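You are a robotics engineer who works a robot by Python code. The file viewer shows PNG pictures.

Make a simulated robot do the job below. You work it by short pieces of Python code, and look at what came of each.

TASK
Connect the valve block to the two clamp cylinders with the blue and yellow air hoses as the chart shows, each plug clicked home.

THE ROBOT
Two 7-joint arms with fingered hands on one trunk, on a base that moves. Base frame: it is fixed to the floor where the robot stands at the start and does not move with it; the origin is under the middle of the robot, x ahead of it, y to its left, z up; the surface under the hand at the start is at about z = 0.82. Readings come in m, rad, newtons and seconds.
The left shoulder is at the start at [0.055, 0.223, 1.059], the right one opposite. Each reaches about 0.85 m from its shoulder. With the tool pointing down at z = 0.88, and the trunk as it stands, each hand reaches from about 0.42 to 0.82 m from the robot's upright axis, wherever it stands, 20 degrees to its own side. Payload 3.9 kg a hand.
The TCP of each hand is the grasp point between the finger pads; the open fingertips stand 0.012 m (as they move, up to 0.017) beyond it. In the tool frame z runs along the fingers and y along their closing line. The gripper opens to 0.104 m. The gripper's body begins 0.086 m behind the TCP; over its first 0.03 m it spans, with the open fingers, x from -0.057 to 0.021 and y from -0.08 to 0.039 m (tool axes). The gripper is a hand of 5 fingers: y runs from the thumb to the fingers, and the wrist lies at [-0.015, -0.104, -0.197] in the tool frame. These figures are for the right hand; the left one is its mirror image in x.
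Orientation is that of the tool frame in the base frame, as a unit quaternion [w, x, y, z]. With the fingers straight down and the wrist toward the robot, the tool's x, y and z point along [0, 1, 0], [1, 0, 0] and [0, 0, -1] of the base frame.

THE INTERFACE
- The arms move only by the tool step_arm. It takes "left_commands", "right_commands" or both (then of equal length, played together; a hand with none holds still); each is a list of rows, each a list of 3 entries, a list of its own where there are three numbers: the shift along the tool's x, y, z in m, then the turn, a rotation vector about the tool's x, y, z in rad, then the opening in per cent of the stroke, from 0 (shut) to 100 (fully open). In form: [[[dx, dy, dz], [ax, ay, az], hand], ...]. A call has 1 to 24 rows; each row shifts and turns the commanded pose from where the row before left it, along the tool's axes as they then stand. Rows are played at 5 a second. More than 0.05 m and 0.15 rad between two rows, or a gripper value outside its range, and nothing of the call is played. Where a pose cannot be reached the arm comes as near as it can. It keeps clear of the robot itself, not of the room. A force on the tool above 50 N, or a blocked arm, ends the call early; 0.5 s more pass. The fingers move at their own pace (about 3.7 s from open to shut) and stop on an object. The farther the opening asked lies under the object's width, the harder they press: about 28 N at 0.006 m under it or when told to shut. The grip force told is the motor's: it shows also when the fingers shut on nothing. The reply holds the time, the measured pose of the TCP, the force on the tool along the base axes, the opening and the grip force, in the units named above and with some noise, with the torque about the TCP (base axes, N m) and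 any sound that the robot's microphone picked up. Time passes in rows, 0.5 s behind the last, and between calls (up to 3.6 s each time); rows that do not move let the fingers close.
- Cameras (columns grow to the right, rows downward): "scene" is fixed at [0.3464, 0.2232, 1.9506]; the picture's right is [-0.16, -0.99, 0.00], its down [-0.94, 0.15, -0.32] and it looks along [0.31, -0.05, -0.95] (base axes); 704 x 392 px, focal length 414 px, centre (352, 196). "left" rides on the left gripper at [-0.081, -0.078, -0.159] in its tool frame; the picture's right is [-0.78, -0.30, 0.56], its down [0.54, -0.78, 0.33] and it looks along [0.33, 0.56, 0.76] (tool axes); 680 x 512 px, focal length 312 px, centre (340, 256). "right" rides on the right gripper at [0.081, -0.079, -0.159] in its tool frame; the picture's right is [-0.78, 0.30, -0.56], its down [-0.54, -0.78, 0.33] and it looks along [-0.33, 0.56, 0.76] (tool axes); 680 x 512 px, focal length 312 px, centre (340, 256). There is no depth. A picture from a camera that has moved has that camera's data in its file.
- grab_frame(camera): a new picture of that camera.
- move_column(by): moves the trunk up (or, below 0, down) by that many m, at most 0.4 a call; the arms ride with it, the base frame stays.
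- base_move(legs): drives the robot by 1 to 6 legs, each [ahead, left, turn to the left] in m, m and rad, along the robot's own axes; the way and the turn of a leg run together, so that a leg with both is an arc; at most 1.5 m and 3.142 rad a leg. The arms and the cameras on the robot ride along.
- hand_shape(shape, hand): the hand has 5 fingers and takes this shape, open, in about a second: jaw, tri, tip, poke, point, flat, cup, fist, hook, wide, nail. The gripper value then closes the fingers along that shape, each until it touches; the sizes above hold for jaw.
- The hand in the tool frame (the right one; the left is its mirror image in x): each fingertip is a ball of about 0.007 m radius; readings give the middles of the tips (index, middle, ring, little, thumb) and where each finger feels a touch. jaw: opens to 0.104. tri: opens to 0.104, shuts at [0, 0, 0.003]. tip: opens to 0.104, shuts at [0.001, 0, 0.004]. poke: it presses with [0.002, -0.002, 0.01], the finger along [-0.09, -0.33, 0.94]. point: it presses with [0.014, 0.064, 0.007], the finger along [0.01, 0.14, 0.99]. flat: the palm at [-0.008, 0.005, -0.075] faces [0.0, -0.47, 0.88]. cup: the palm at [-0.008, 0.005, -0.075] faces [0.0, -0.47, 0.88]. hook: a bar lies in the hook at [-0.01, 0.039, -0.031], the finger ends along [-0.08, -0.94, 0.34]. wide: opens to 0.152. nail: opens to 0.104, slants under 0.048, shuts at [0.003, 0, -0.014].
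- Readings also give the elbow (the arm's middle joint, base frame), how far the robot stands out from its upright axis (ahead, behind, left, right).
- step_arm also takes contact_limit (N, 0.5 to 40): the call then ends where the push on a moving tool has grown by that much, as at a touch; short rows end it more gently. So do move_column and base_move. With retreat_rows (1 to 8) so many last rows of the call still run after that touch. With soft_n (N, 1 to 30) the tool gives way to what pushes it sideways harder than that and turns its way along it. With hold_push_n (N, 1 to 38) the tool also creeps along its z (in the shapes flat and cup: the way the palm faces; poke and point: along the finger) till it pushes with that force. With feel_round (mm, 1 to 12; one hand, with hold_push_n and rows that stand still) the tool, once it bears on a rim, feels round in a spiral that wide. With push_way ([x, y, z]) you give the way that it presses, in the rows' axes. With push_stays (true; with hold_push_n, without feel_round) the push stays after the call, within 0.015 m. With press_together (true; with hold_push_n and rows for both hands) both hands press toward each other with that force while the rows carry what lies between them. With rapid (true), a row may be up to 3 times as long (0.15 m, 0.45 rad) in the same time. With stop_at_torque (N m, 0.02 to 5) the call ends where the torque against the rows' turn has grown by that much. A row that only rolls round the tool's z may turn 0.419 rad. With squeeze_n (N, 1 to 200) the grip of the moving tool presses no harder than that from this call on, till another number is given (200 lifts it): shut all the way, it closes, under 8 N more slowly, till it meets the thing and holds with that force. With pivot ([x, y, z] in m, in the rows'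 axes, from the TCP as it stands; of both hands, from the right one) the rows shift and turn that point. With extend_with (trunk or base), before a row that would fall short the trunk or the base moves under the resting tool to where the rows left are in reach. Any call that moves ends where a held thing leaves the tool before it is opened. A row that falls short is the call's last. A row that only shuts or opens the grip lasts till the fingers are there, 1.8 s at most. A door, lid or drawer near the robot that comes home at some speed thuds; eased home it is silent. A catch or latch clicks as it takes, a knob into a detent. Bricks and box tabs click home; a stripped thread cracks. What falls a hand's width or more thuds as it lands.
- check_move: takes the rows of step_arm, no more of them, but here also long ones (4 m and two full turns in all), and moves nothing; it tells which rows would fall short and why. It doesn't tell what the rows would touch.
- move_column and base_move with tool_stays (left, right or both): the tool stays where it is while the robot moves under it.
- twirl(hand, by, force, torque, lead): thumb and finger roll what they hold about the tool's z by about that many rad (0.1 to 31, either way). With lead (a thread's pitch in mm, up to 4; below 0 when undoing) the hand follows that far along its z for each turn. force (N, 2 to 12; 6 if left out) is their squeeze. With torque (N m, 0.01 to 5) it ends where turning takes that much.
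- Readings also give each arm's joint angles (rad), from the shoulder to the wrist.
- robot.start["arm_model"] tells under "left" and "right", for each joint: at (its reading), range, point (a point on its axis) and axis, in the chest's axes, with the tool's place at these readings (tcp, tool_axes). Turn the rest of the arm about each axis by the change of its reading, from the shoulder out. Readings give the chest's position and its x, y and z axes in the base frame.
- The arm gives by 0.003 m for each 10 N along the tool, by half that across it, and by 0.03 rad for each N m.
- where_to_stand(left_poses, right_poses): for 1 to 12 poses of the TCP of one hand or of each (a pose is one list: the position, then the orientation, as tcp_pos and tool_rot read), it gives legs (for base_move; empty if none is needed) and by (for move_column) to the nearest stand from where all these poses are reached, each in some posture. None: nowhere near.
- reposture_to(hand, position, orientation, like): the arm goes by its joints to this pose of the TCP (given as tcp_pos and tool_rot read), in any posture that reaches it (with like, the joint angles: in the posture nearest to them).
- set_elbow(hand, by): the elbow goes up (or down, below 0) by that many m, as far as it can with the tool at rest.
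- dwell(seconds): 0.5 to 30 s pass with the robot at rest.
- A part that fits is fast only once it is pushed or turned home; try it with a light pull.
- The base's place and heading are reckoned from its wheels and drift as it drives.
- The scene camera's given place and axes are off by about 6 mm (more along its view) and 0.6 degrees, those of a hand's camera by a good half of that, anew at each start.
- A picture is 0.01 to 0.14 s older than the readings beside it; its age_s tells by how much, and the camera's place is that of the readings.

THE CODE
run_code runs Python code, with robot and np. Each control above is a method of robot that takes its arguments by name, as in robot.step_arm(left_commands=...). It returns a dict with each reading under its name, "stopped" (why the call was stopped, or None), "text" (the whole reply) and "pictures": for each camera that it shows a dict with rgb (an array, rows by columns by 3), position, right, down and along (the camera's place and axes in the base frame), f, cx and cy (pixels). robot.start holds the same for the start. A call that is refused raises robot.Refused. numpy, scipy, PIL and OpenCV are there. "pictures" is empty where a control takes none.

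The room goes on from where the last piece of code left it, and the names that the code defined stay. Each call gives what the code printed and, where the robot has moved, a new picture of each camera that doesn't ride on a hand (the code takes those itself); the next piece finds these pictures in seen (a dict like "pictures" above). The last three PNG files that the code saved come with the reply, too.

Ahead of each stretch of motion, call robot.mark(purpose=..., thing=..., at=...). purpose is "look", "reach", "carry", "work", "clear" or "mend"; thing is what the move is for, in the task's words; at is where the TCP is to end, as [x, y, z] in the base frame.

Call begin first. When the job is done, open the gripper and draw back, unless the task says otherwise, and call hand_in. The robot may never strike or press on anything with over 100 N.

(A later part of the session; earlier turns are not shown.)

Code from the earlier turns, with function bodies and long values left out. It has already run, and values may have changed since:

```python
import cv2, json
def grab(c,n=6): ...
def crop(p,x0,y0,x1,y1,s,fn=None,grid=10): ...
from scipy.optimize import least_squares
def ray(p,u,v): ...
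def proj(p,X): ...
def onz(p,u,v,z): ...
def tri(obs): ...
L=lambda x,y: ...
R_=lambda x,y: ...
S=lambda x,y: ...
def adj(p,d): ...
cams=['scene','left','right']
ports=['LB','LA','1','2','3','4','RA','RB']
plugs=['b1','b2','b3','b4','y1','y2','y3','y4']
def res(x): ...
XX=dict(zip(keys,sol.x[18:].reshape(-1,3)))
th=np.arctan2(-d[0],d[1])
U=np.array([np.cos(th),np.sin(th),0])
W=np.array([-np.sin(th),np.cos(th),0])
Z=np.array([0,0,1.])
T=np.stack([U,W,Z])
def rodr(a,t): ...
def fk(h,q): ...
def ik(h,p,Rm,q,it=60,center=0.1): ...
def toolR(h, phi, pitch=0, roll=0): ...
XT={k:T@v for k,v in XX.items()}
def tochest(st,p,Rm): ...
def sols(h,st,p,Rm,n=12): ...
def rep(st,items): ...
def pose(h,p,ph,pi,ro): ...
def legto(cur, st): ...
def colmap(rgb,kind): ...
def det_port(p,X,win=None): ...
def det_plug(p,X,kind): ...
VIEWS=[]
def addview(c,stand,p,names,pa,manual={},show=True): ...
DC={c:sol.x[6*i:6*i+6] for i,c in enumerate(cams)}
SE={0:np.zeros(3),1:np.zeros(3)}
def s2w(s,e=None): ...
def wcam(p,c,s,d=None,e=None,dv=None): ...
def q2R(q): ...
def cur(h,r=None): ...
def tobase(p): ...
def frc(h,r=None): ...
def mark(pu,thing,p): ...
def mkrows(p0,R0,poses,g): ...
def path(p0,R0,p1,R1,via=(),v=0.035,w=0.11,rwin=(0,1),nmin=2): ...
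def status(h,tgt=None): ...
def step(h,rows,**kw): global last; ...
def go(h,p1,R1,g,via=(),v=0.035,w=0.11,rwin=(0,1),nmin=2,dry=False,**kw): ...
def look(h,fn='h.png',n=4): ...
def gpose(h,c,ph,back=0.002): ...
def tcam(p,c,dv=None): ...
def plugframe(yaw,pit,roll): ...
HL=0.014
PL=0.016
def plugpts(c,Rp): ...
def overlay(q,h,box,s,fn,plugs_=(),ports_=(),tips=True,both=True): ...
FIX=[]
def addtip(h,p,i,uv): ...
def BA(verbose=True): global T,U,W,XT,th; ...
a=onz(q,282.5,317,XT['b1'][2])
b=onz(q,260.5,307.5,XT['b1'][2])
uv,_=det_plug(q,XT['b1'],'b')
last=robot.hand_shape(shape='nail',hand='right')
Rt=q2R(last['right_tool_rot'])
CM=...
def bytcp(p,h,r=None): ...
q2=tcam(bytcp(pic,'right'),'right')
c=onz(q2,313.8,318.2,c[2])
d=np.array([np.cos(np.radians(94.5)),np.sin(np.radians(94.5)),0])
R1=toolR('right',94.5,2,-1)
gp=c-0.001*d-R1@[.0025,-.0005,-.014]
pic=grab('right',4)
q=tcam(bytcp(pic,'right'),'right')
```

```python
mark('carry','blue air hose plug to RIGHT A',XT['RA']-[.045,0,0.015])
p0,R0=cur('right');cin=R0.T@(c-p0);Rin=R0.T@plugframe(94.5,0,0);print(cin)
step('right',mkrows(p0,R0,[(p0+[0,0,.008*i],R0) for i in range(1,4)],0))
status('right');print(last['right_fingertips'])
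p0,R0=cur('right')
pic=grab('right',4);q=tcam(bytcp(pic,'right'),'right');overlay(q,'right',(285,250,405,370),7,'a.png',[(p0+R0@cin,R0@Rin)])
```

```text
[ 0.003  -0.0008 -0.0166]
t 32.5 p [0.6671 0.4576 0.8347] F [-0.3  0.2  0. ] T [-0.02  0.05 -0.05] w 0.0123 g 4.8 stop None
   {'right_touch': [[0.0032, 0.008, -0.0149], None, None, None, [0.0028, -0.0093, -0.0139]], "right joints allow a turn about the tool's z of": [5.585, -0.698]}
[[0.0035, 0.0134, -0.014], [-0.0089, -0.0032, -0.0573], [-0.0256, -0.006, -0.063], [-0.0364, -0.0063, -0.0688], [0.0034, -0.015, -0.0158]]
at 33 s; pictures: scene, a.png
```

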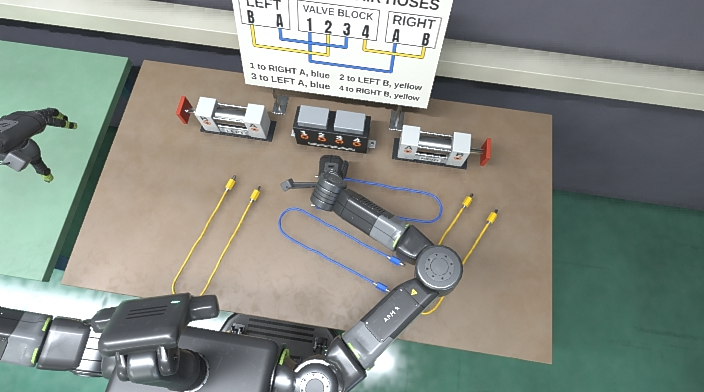

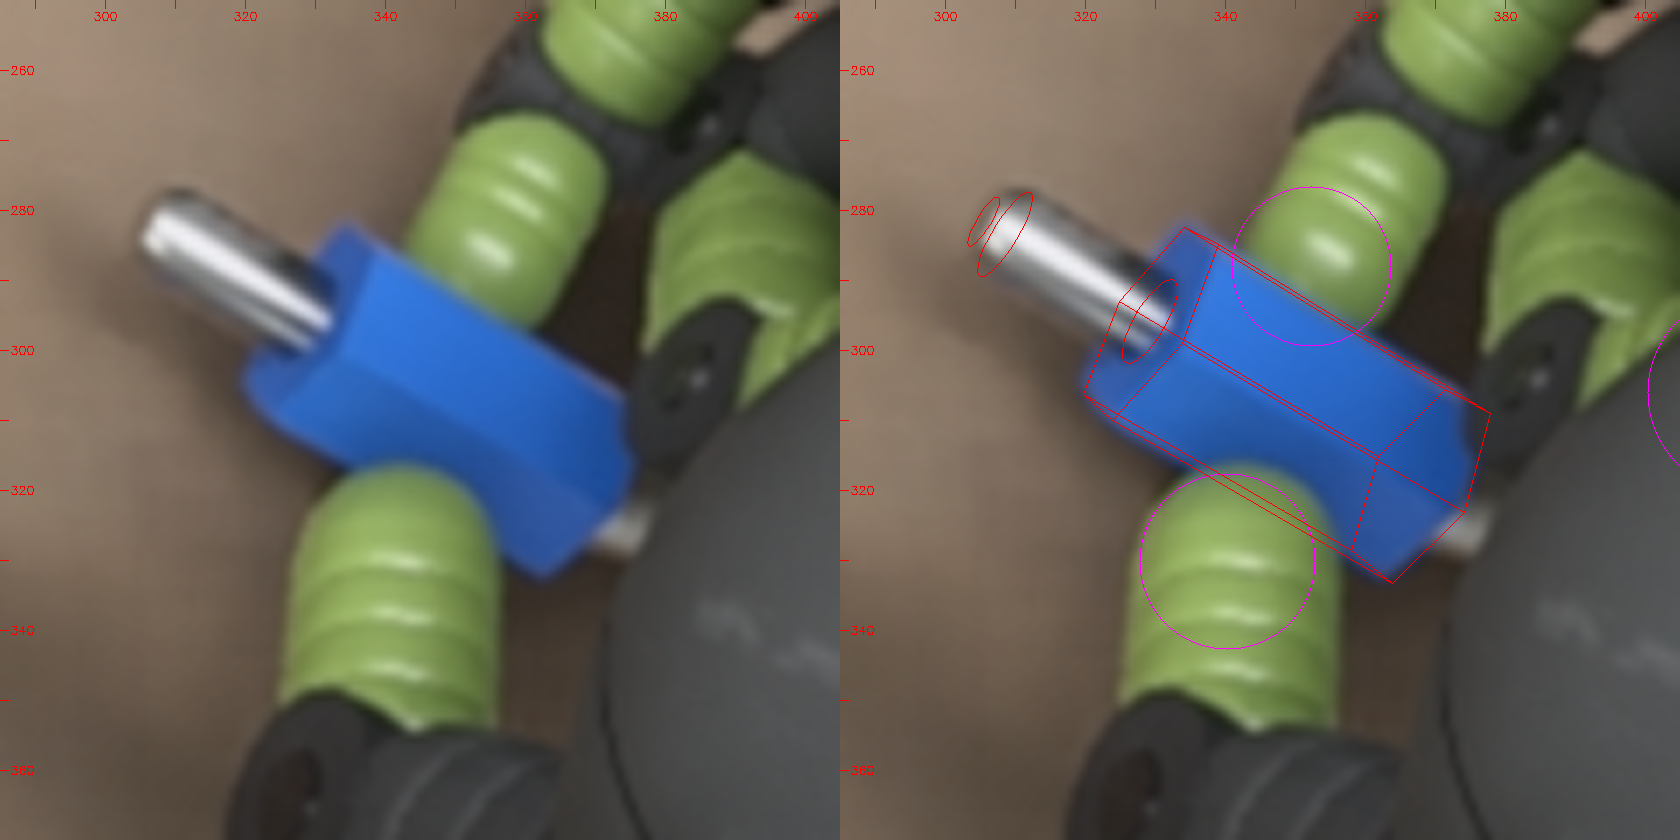

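```python
def tcp_for(cw,Rw):
    Rt=Rw@Rin.T;return np.array(cw)-Rt@cin,Rt
p1,R1=tcp_for([0.675,0.40,0.865],plugframe(55,0,0))
go('right',p1,R1,0,v=.02,w=.1,squeeze_n=14)
print(last['right_fingertips'])
p0,R0=cur('right')
pic=look('right');q=tcam(bytcp(pic,'right'),'right');overlay(q,'right',(285,250,405,370),7,'a.png',[(p0+R0@cin,R0@Rin)])
```

```text
t 35.3 p [0.6754 0.3951 0.8493] F [-0.5  0.2 -0.6] T [ 0.05  0.02 -0.03] w 0.0099 g 13.7 stop None
  err mm [ 0.9 -2.3  1. ] deg [-0.08  0.07 -0.28] q [1.805, 0.705, -1.709, 1.82, -2.194, 1.553, -1.368]
   {'right_touch': [[0.0025, 0.0076, -0.0147], None, None, None, [0.0036, -0.0094, -0.0134]], "right joints allow a turn about the tool's z of": [4.887, -1.222]}
[[0.0034, 0.0108, -0.0138], [-0.0094, -0.0034, -0.0585], [-0.0257, -0.0043, -0.0647], [-0.0372, -0.005, -0.0699], [0.003, -0.0139, -0.0149]]
at 38 s; pictures: scene, h.png, a.png
```

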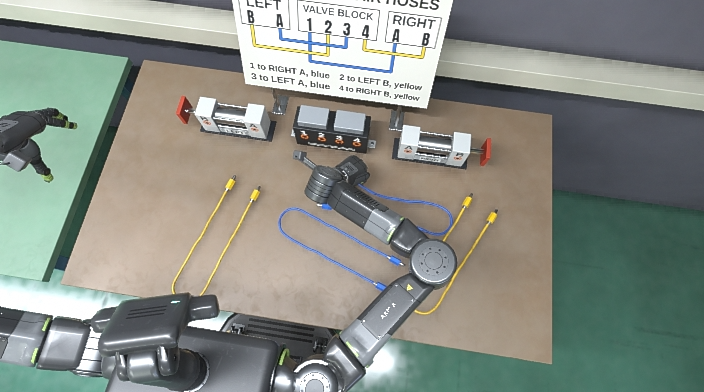

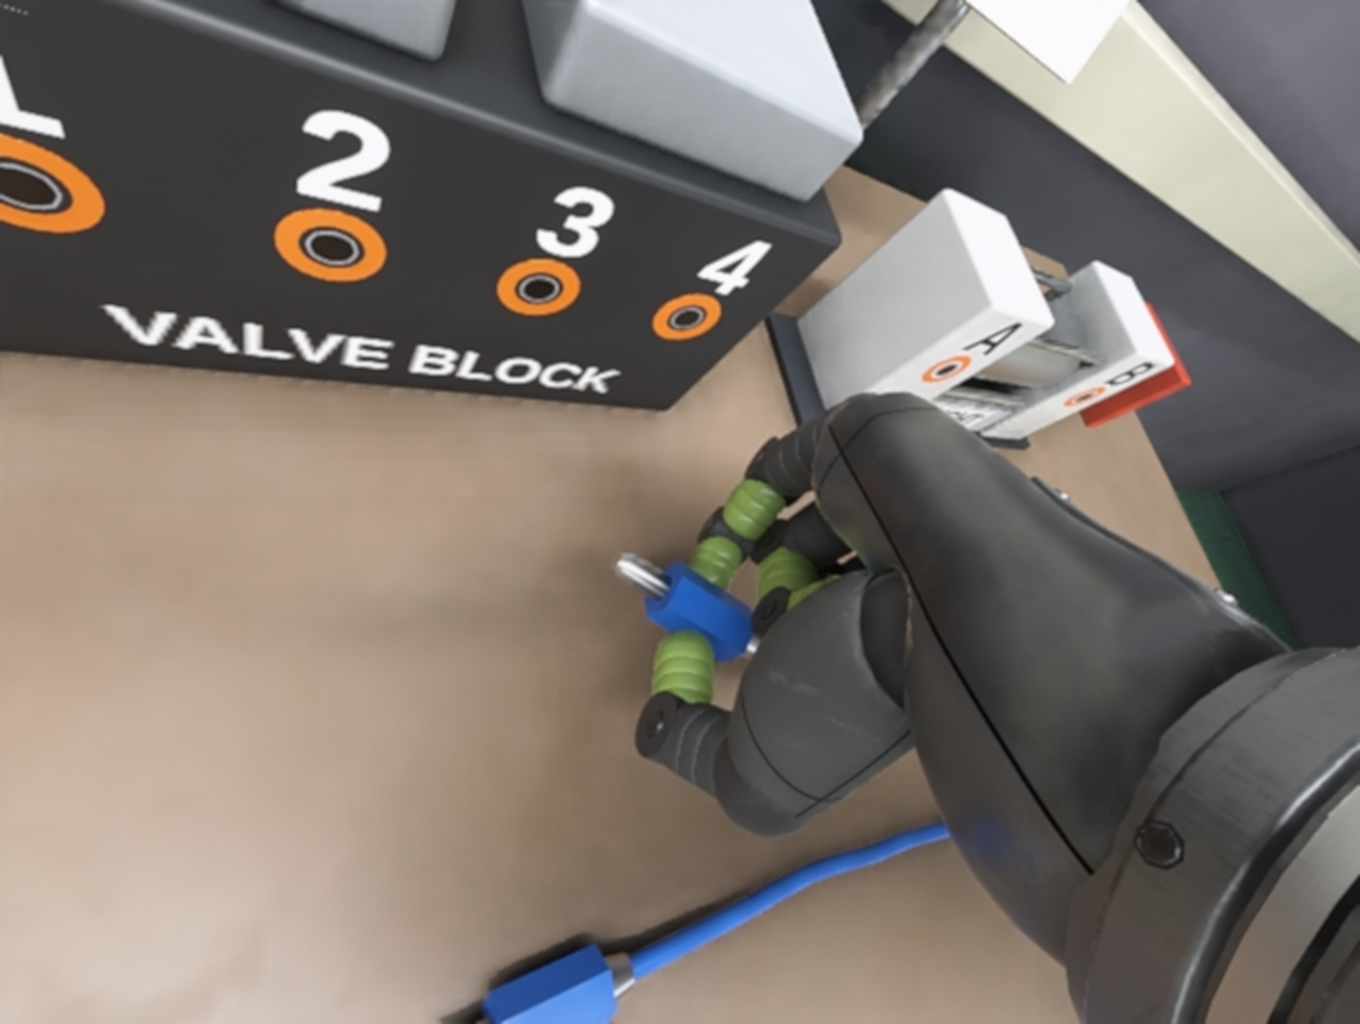

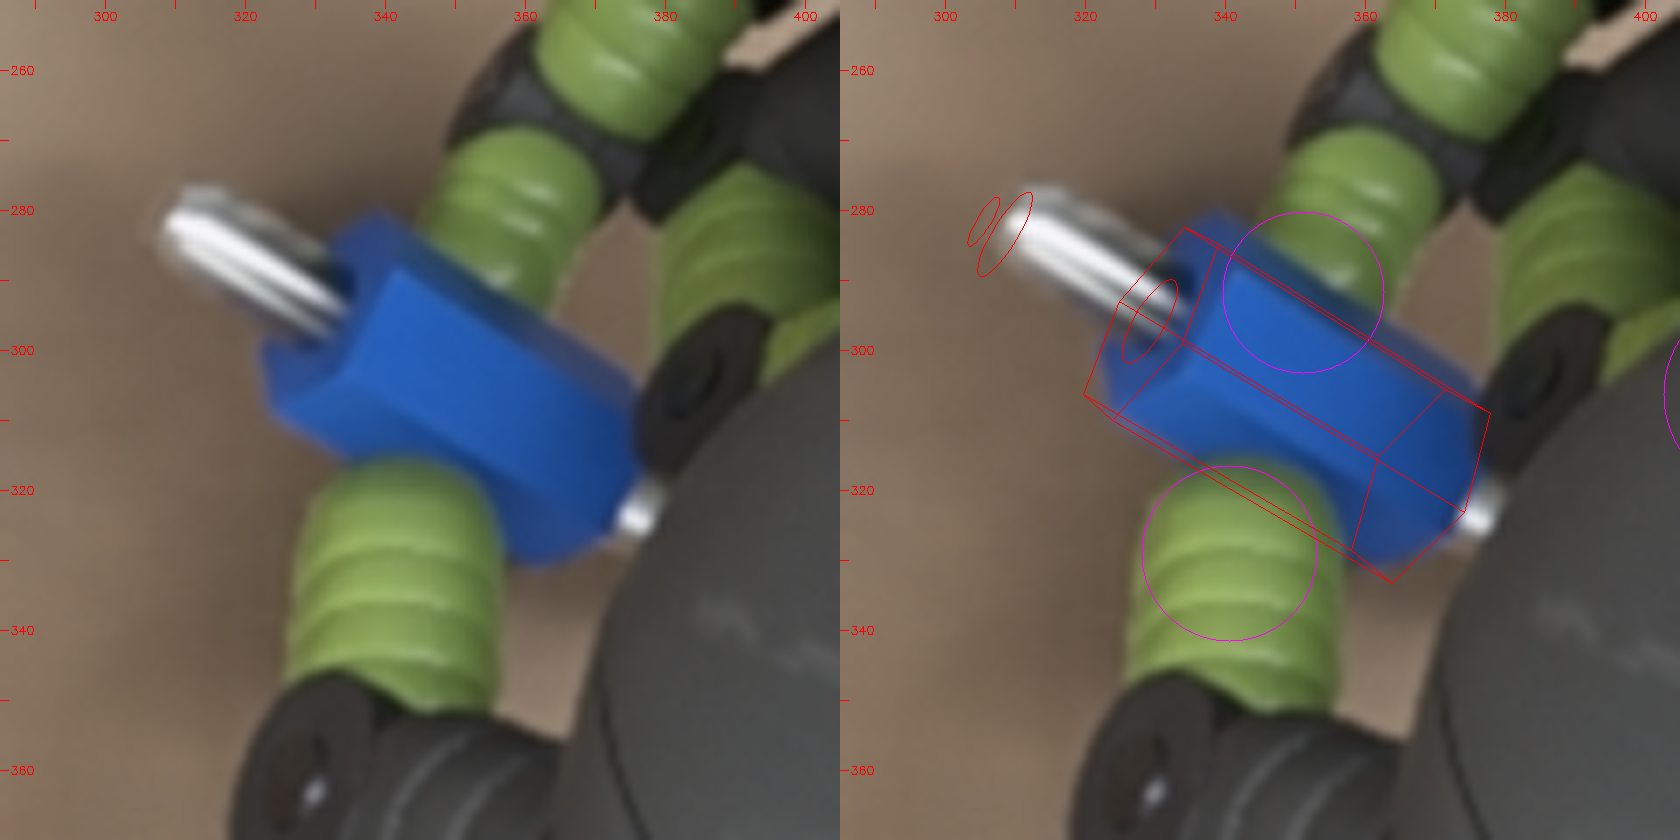

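```python
def toolcam(p,h):
    q=dict(p);q.update(CM[h]);return adj(q,DC[h])
def chan(rgb,kind):
    f=rgb.astype(np.float32)
    return np.maximum(0,f[...,2]-f[...,0]) if kind=='b' else np.maximum(0,f[...,0]-1.5*f[...,2]-5)
A6=np.arange(6)*np.pi/3;CIR=np.stack([np.zeros(16),np.cos(np.arange(16)*np.pi/8),np.sin(np.arange(16)*np.pi/8)],1)
from scipy.special import ndtr
def softpoly(Pp,GX,GY,sg):
    Pp=np.asarray(Pp);E=np.roll(Pp,-1,0)-Pp;ar=np.sum(Pp[:,0]*E[:,1]-Pp[:,1]*E[:,0]);N=np.stack([-E[:,1],E[:,0]],1)*np.sign(ar);N/=np.linalg.norm(N,axis=1)[:,None]+1e-9
    d=np.min([(GX-p[0])*n[0]+(GY-p[1])*n[1] for p,n in zip(Pp,N)],0);return np.clip(d/sg+.5,0,1).astype(np.float32)
def fitplug(q,kind,c0,R0,prior,wmask=None,rolls=(0,20,40),dims=False):
    uv=proj(q,c0);rad=int(0.026*q['f']/((c0-q['position'])@q['along']));x0,y0=max(0,int(uv[0])-rad),max(0,int(uv[1])-rad)
    D=chan(q['rgb'][y0:y0+2*rad,x0:x0+2*rad],kind);H,Wd=D.shape
    GX,GY=np.meshgrid(x0+(np.arange(2*Wd)+.5)/2,y0+(np.arange(2*H)+.5)/2)
    Wt=np.ones_like(D) if wmask is None else wmask[y0:y0+H,x0:x0+Wd]
    dn=lambda m:cv2.resize(cv2.GaussianBlur(m,(0,0),1.7),(Wd,H),interpolation=cv2.INTER_AREA)
    def pose(x): return c0+x[:3]*1e-3,R0@plugframe(*x[3:6])
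    def res(x):
        c,Rp=pose(x);f,b=plugpts(c,Rp);F2,B2=proj(q,f),proj(q,b);ms=[]
        hull=lambda X:cv2.convexHull(proj(q,X@Rp.T+c).astype(np.float32))[:,0].astype(float)
        if Rp[:,0]@(q['position']-f[0])>0: ms.append(softpoly(F2,GX,GY,.5)*(1-softpoly(hull(np.vstack([CIR*.004+[HL,0,0],CIR*.004+[HL+PL,0,0]])),GX,GY,.5)))
        if Rp[:,0]@(q['position']-b[0])<0: ms.append(softpoly(B2,GX,GY,.5)*(1-softpoly(hull(np.vstack([CIR*.005-[HL,0,0],CIR*.003-[HL+PL,0,0]])),GX,GY,.5)))
        ms=[dn(m) for m in ms];ax=F2.mean(0)-B2.mean(0);s=dn((((GX-uv[0])*ax[0]+(GY-uv[1])*ax[1])/(ax@ax)).astype(np.float32))
        for i in range(6):
            j=(i+1)%6;mid=(f[i]+f[j]+b[i]+b[j])/4
            if (mid-c)@(q['position']-mid)>0:
                m=dn(softpoly([F2[i],F2[j],B2[j],B2[i]],GX,GY,.5));ms+=[m,m*s,m*s*s]
        A=np.stack([(m*Wt).ravel() for m in ms],1).astype(float);y=(D*Wt).ravel()
        pr=np.array([np.percentile(D,85) if m.min()>=0 and m.max()>.3 else 0 for m in ms])
        co=np.linalg.solve(A.T@A+.05*np.eye(len(ms)),A.T@y+.05*pr)
        return np.r_[(A@co-y)/25,prior(x,c,Rp)]
    best=None
    for ro in rolls:
        x=np.array([0,0,0,0,0,ro],float)
        def jac(x):
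            r0=res(x);return np.stack([(res(x+np.eye(6)[i]*hh)-r0)/hh for i,hh in enumerate([.05,.05,.05,.2,.2,.4])],1)
        so=least_squares(res,x,jac,x_scale=[1,1,1,4,4,8],max_nfev=25)
        if best is None or so.cost<best.cost: best=so
    return (*pose(best.x),best)
def inhand(h,p,kind,show='a.png',ports_=()):
    global cin,Rin
    s=1 if h=='right' else -1;q=toolcam(p,h);Rn=np.diag([s,-s,-1.])
    wm=np.ones(p['rgb'].shape[:2],np.float32)
    cv2.circle(wm,tuple(int(round(v)) for v in proj(q,np.array([s*.002,-.0145,-.0155]))),17,0,-1)
    cv2.fillPoly(wm,[np.array([[340+s*(x-340),y] for x,y in [(373,298),(400,280),(420,380),(362,380),(374,330),(374,316)]])+np.round(proj(q,np.array([0,0,-.015]))-[340+s*12.2,311.0]).astype(int)],0)
    c0=np.array([s*.002,-.001,-.017])
    cin,Rin,so=fitplug(q,kind,c0,Rn,lambda x,c,Rp:[(c[1]+.001)/.0005],wm)
    print('cin',cin,'yaw,pitch,roll in hand',np.round(so.x[3:],1),'cost',round(so.cost),'tip',cin+Rin[:,0]*(HL+PL))
    p0,R0=cur(h)
    if show: overlay(tcam(bytcp(p,h),h),h,(275,240,405,360),7,show,[(p0+R0@cin,R0@Rin)],ports_,tips=False)
print(proj(toolcam(pic,'right'),np.array([0,0,-.015])))
import time;t0=time.time();inhand('right',pic,'b');print(time.time()-t0)
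pb=bytcp(pic,'right');addview('right',1,pb,['2','3','4','RA'],wcam(pb,'right',1))
```

```text
[351.7246 309.715 ]
cin [ 0.0013  0.0017 -0.0145] yaw,pitch,roll in hand [ -0.9  -0.7 -19.3] cost 93 tip [ 0.0313  0.0022 -0.0141]
1.4585330486297607
right 2 [166.1 123.7] [ 3.  -1.9] 1.2
right 3 [269.6 144.3] [ 2.6 -1.6] 1.22
right 4 [343.5 159. ] [ 2.6 -1.3] 1.25
right RA [473.2 184.7] [ 1.6 -1.1] 1.18
at 38 s; pictures: a.png
```

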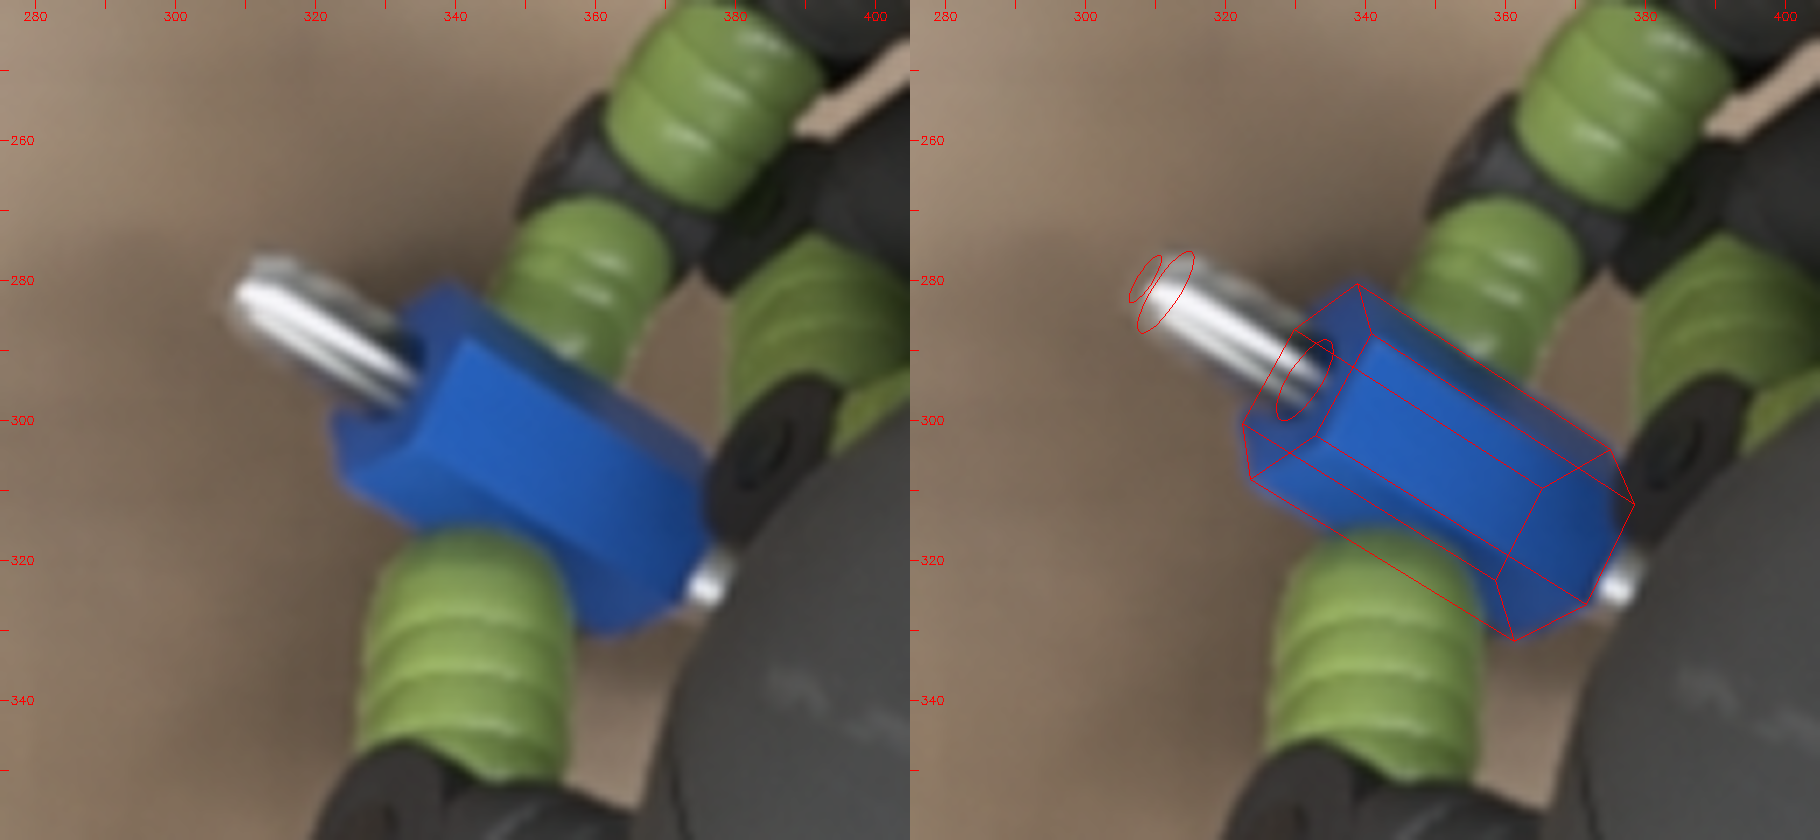

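```python
import inspect
def BA(verbose=True):
    global th,U,W,T,XT
    ks=sorted({k for v in VIEWS for k in v['obs']});ss=[s for s in SE if s>0]
    x0=np.r_[np.concatenate([DC[c] for c in cams]),np.concatenate([SE[s] for s in ss]),np.concatenate([XX[k] for k in ks]),np.concatenate([v.get('dv',np.zeros(6)) for v in VIEWS])]
    def un(x):
        dc={c:x[6*i:6*i+6] for i,c in enumerate(cams)};o=18
        se={0:np.zeros(3),**{s:x[o+3*i:o+3*i+3] for i,s in enumerate(ss)}};o+=3*len(ss)
        X=dict(zip(ks,x[o:o+3*len(ks)].reshape(-1,3)));o+=3*len(ks)
        return dc,se,X,x[o:].reshape(-1,6)
    def res(x):
        dc,se,X,dv=un(x);r=[]
        for c in cams: r.append(dc[c]/np.array([.004,.004,.008,.006,.006,.006] if c=='scene' else [.0025,.0025,.004,.004,.004,.004]))
        for s in ss: r.append(se[s]/.1)
        for c,p,Xp,uv in FIX: r.append((proj(adj(p,dc[c]),Xp)-uv)/1.5)
        for v,d in zip(VIEWS,dv):
            r.append(d/np.array([.0007]*3+[.002]*3))
            q=wcam(v['p'],v['c'],v['s'],dc[v['c']],se[v['s']],d);kk=list(v['obs'])
            sg=np.array([0.25 if k in ports else 0.45 if k in plugs else 0.9 for k in kk])
            r.append(((proj(q,np.array([X[k] for k in kk]))-np.array([v['obs'][k] for k in kk]))/sg[:,None]).ravel())
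        z=np.array([X[k][2] for k in plugs]);r.append((z-z.mean())/.0004);r.append([(X[k+'t'][2]-z.mean())/.001 for k in plugs]);r.append([(z.mean()-.8295)/.0008])
        z=np.array([X[k][2] for k in ports]);r.append((z-z.mean())/.0003)
        d=X['LB']-X['RB'];n=np.array([d[1],-d[0],0])/np.linalg.norm(d);z=np.array([X[k]@n for k in ports]);r.append((z-z.mean())/.0004)
        return np.concatenate(r)
    so=least_squares(res,x0,x_scale=0.003,loss='soft_l1',f_scale=2,max_nfev=10)
    dc,se,X,dv=un(so.x);DC.update(dc);SE.update(se);XX.update(X)
    for v,d in zip(VIEWS,dv): v['dv']=d
    d=XX['LB']-XX['RB'];th=np.arctan2(-d[0],d[1]);U=np.array([np.cos(th),np.sin(th),0]);W=np.array([-np.sin(th),np.cos(th),0]);T=np.stack([U,W,Z]);XT={k:T@v for k,v in XX.items()}
    if verbose:
        print('cost',so.cost,len(so.fun),'th',np.degrees(th));print(DC);print(SE)
        print({k:XT[k] for k in ports});print('plug',XT['b1'],'dv',dv[-1])
BA()
def onu(q,u_,v_,uu):
    o,d=ray(q,u_,v_);return o+d*(uu-o[0])/d[0]
q=tcam(pb,'right',VIEWS[-1]['dv'])
for n,uv in dict(TFL=(992,309),TFR=(1055,321),vbTR=(842,243),vbBR=(667,409)).items(): print(n,onu(q,uv[0]/2,uv[1]/2,XT['RA'][0])-XT['RA' if n[0]=='T' else '4'])
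XIN=0.003
def inhand(h,p,kind,show='a.png',ports_=(),sx=.0002):
    global cin,Rin
    s=1 if h=='right' else -1;q=toolcam(p,h);Rn=np.diag([s,-s,-1.])
    wm=np.ones(p['rgb'].shape[:2],np.float32)
    cv2.circle(wm,tuple(int(round(v)) for v in proj(q,np.array([s*.002,-.0145,-.0155]))),17,0,-1)
    cv2.fillPoly(wm,[np.array([[340+s*(x-340),y] for x,y in [(373,298),(400,280),(420,380),(362,380),(374,330),(374,316)]])+np.round(proj(q,np.array([0,0,-.015]))-[340+s*12,310.0]).astype(int)],0)
    c0=np.array([s*XIN,-.001,-.017])
    cin,Rin,so=fitplug(q,kind,c0,Rn,lambda x,c,Rp:[(c[1]+.0008)/.0001,(c[0]-s*XIN)/sx,(c[2]+.0165)/.0003],wm,rolls=(0,-20,20))
    print('cin',cin,'yaw,pitch,roll in hand',np.round(so.x[3:],1),'cost',round(so.cost))
    p0,R0=cur(h);ax=R0@Rin[:,0];print('  centre',p0+R0@cin,'tip',p0+R0@cin+ax*(HL+PL),'yaw,pitch',np.round(np.degrees([np.arctan2(ax[1],ax[0]),np.arcsin(ax[2])]),1))
    if show: overlay(tcam(bytcp(p,h),h),h,(275,240,405,360),7,show,[(p0+R0@cin,R0@Rin)],ports_,tips=False)
    Rin=Rn@plugframe(so.x[3],so.x[4],0)
inhand('right',pic,'b',None)
p1,R1=tcp_for(XT['RA']-[.030+.02,0,0],plugframe(0,0,8))
p0,R0=cur('right');via=[p1+[-.05,0.01,0.005]]
go('right',p1,R1,0,via=via,v=.02,w=.1,rwin=(0,.8),dry=True)
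mark('carry','blue air hose plug to RIGHT A',p1)
go('right',p1,R1,0,via=via,v=.02,w=.1,rwin=(0,.8))
pic=look('right');inhand('right',pic,'b',ports_=[XT['RA']])
```

```text
cost 26.1659939692413 338 th -18.454418644867683
{'scene': array([-0.0003, -0.0005,  0.0049, -0.0002,  0.0016,  0.0032]), 'left': array([ 0.0013, -0.0021, -0.007 , -0.0011,  0.0044, -0.0015]), 'right': array([ 0.0002, -0.0002, -0.0015,  0.0059, -0.0037,  0.0051])}
{0: array([0., 0., 0.]), 1: array([0.0086, 0.0081, 0.0057])}
{'LB': array([0.7696, 0.823 , 0.8807]), 'LA': array([0.7696, 0.6826, 0.8808]), '1': array([0.7695, 0.5372, 0.8806]), '2': array([0.7695, 0.4869, 0.8806]), '3': array([0.7695, 0.4367, 0.8806]), '4': array([0.7695, 0.3867, 0.8807]), 'RA': array([0.7697, 0.2412, 0.8807]), 'RB': array([0.7696, 0.1007, 0.8807])}
plug [0.666  0.4596 0.83  ] dv [-0.0008  0.0004  0.0001 -0.0007 -0.0012 -0.0003]
TFL [0.     0.0254 0.0377]
TFR [ 0.     -0.0179  0.0415]
vbTR [ 0.0002 -0.0275  0.0435]
vbBR [ 0.0002 -0.0264 -0.0554]
cin [ 0.003  -0.0003 -0.0172] yaw,pitch,roll in hand [ -1.5   0.4 -18.9] cost 114
  centre [0.6773 0.397  0.8666] tip [0.6951 0.4211 0.8678] yaw,pitch [53.6  2.4]
13 every row is in reach
right fingertips at the last pose, as now bent (base frame): [[0.744, -0.019, 0.874], [0.735, -0.008, 0.921], [0.719, -0.003, 0.928], [0.708, 0.001, 0.933], [0.75, 0.004, 0.88]]
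t 42.3 p [0.7156 0.2446 0.8628] F [-0.  -0.5 -0.3] T [ 0.02  0.01 -0.03] w 0.0098 g 14.0 stop None
  err mm [-0.9  1.4 -0.8] deg [-0.05  0.14 -0.01] q [1.791, 0.682, -1.63, 1.213, -1.967, 1.808, -1.124]
   {'right_touch': [[0.0031, 0.0082, -0.014], None, None, None, [0.0021, -0.0078, -0.0154]], "right joints allow a turn about the tool's z of": [0.873, -1.745]}
cin [ 0.0034 -0.0003 -0.0176] yaw,pitch,roll in hand [ -1.5   3.7 -17.9] cost 123
  centre [0.7192 0.2425 0.8803] tip [0.7491 0.2423 0.882 ] yaw,pitch [-0.5  3.2]
at 43 s; pictures: scene, h.png, a.png
```

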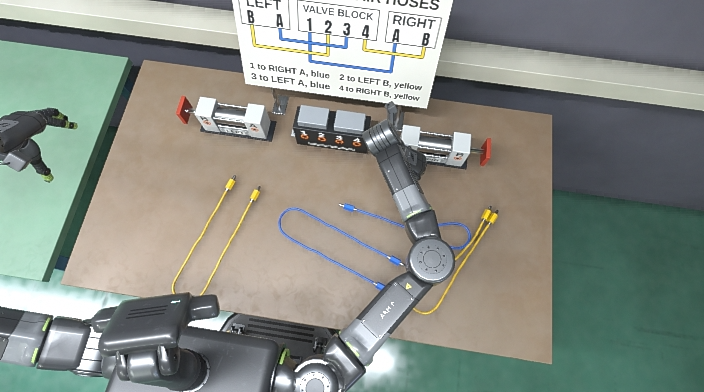

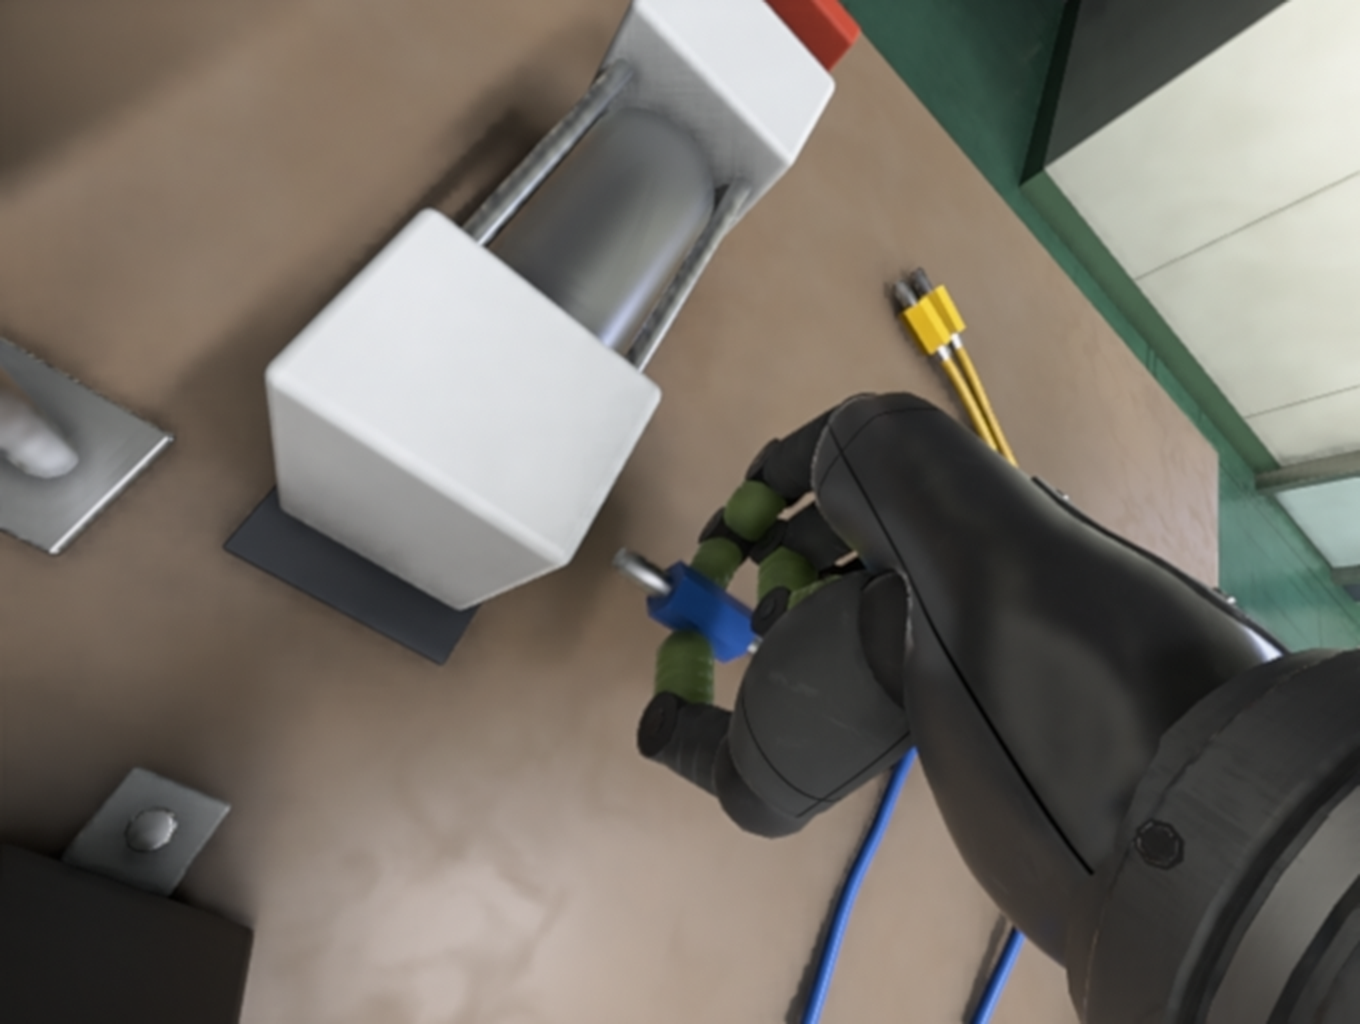

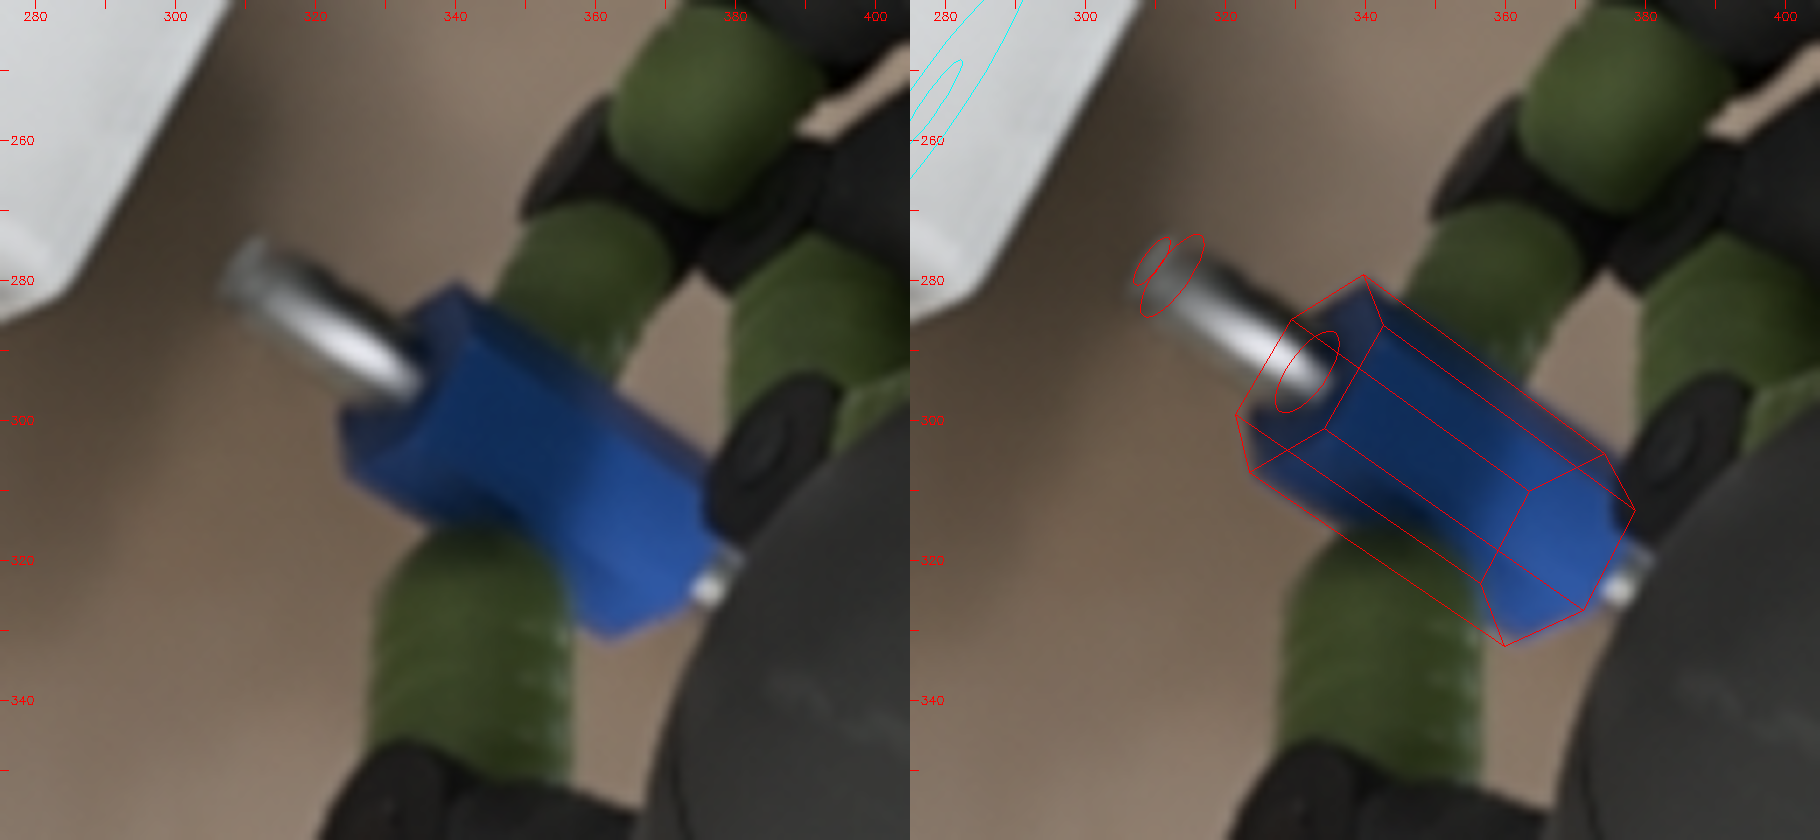

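```python
for q in (tcam(bytcp(pic,'right'),'right'),tcam(pic,'right')):
  for zz in (.038,.040):
    print([np.round(1000*(onz(q,u_/2,v_/2,XT['RA'][2]+zz)-XT['RA']),1) for u_,v_ in [(566,568),(663,392),(430,206),(264,374)]])
  print('BFL',np.round(1000*(onz(q,460/2,610/2,XT['RA'][2]-.052)-XT['RA']),1))
```

```text
[array([-0.7, 24.4, 38. ]), array([ -0.3, -22.8,  38. ]), array([ 58.7, -23. ,  38. ]), array([58.7, 24.2, 38. ])]
[array([-0.2, 25.1, 40. ]), array([  0.1, -21.3,  40. ]), array([ 58.2, -21.4,  40. ]), array([58.1, 24.9, 40. ])]
BFL [  0.3  24.4 -52. ]
[array([-0.3, 23.8, 38. ]), array([  0. , -23.1,  38. ]), array([ 58.9, -23.4,  38. ]), array([58.8, 23.6, 38. ])]
[array([ 0.2, 24.5, 40. ]), array([  0.5, -21.6,  40. ]), array([ 58.3, -21.9,  40. ]), array([58.2, 24.3, 40. ])]
BFL [  0.9  23.8 -52. ]
at 43 s; pictures: none, as the robot has not moved
```

```python
p0,R0=cur('right');port=XT['RA']+[0,.001,-.0003]
pe=port-[HL,0,0]-R0@cin
mark('work','blue air hose plug into RIGHT A',pe)
poses=[(p0+(pe-p0)*[0,1,1]+[d_,0,0],R0) for d_ in (.005,.010,.015,.018,.020,.022,.024,.026,.028,.030,.032,.034,.036)]
step('right',mkrows(p0,R0,poses,0),contact_limit=5)
status('right',(pe,R0))
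pic=look('right');inhand('right',pic,'b')
```

```text
t 46.1 p [0.7432 0.2436 0.8623] F [ 2.2 -0.8 -0.6] T [ 0.03  0.03 -0.06] w 0.0093 g 14.1 stop stopped in row 11 (right hand): the force on the tool changed by as much as was asked; the commanded pose now lies on the row's line, as far along as the tool got
  err mm [-8.9 -0.6 -0.6] deg [ 0.02 -0.11 -0.01] q [1.787, 0.595, -1.637, 1.035, -1.981, 1.765, -1.204]
   {'right_touch': [[0.0035, 0.0076, -0.0138], None, None, None, [0.0038, -0.0093, -0.014]], "right joints allow a turn about the tool's z of": [0.524, -1.745], 'stopped in row 11 (right hand)': "the force on the tool changed by as much as was asked; the commanded pose now lies on the row's line, as far along as the tool got"}
cin [ 0.0024 -0.0009 -0.0171] yaw,pitch,roll in hand [ 8.3 15.6 43.8] cost 41
  centre [0.7457 0.2421 0.8793] tip [0.7742 0.2459 0.8878] yaw,pitch [ 7.5 16.4]
at 46 s; pictures: scene, h.png, a.png
```

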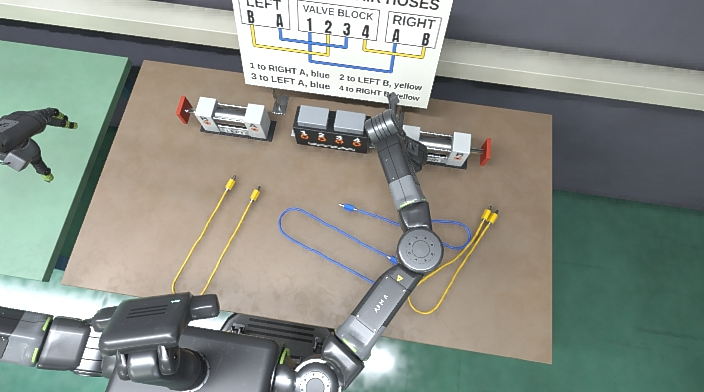

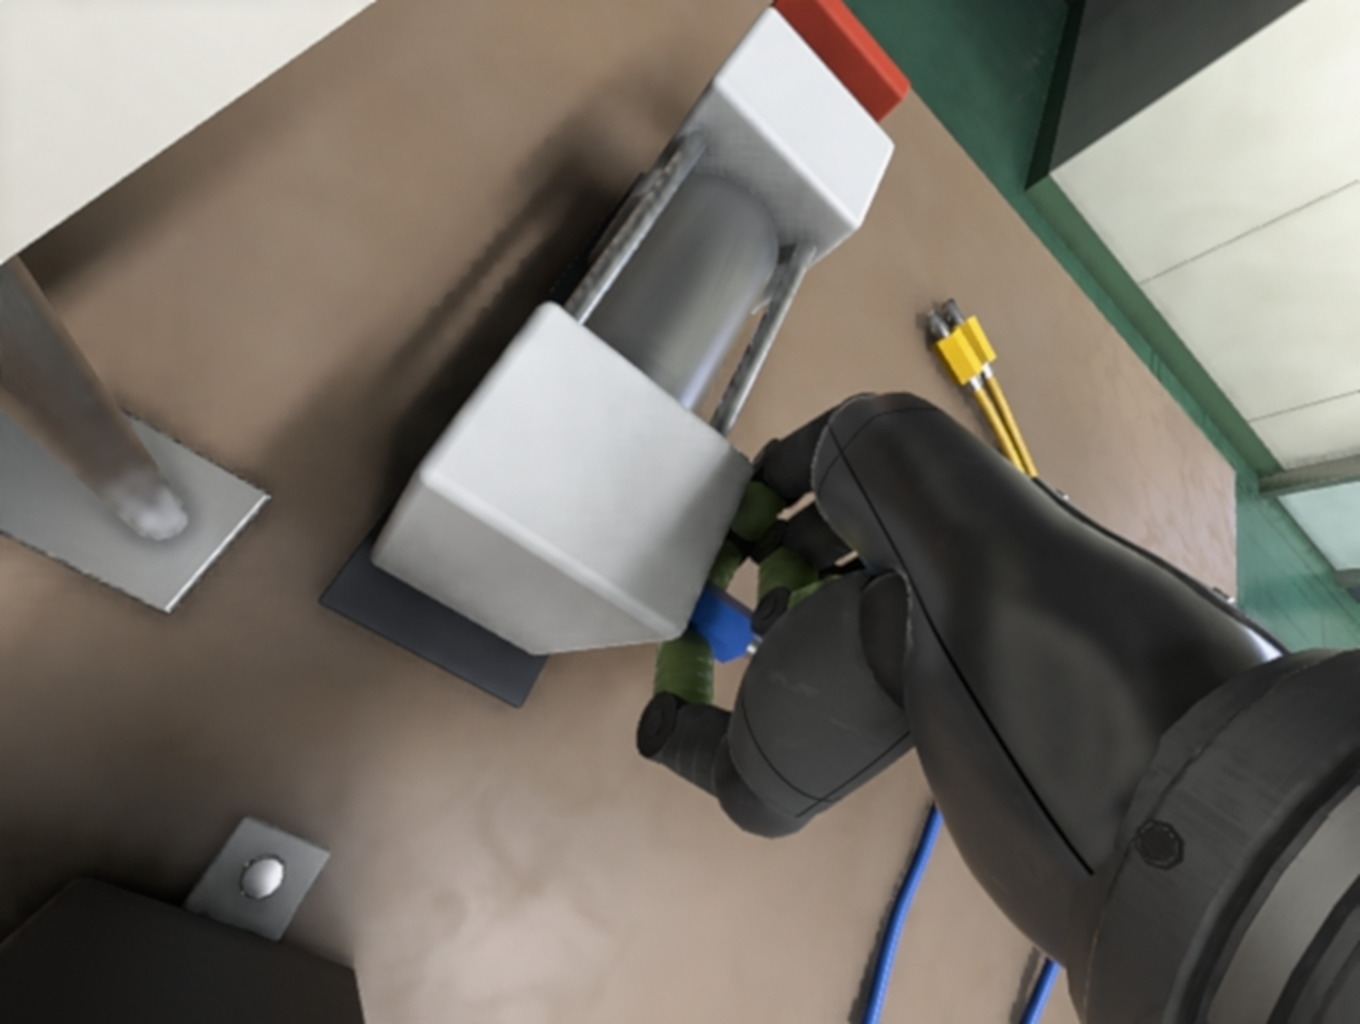

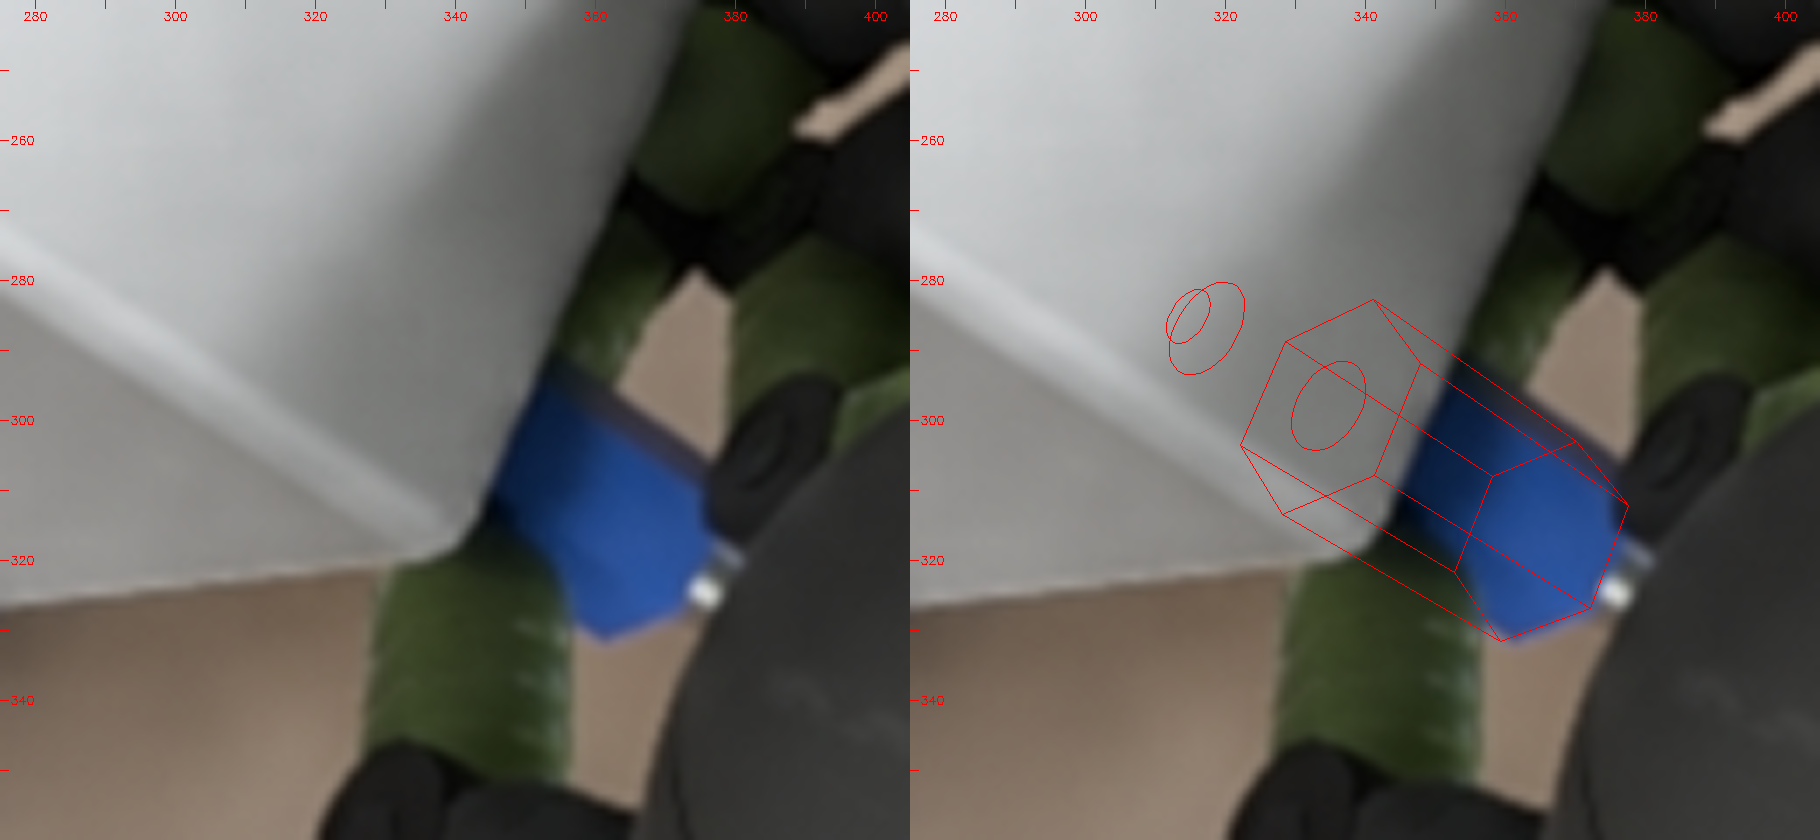

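```python
cin=np.array([.0032,-.0004,-.0174])
p0,R0=cur('right')
step('right',mkrows(p0,R0,[(p0+[.0015*i,0,0.00005*i],R0) for i in range(1,10)],0),contact_limit=20,squeeze_n=18)
status('right',(pe,R0))
pic=grab('right',4);p0,R0=cur('right');overlay(tcam(bytcp(pic,'right'),'right'),'right',(275,240,405,360),7,'a.png',[(p0+R0@cin,plugframe(0,0,-10))],tips=False)
```

```text
t 48.4 p [0.7529 0.2438 0.8625] F [-9.6 -0.9 -2.3] T [ 0.02 -0.11 -0.07] w 0.0094 g 17.7 stop None
  err mm [ 0.8 -0.4 -0.4] deg [ 0.11  0.03 -0.11] q [1.784, 0.55, -1.639, 0.946, -1.984, 1.747, -1.243]
   {'right_touch': [[0.0033, 0.0077, -0.0137], None, None, None, [0.0, -0.0097, -0.0152]], "right joints allow a turn about the tool's z of": [0.349, -1.571], 'heard': 'snap'}
at 48 s; pictures: scene, a.png
```

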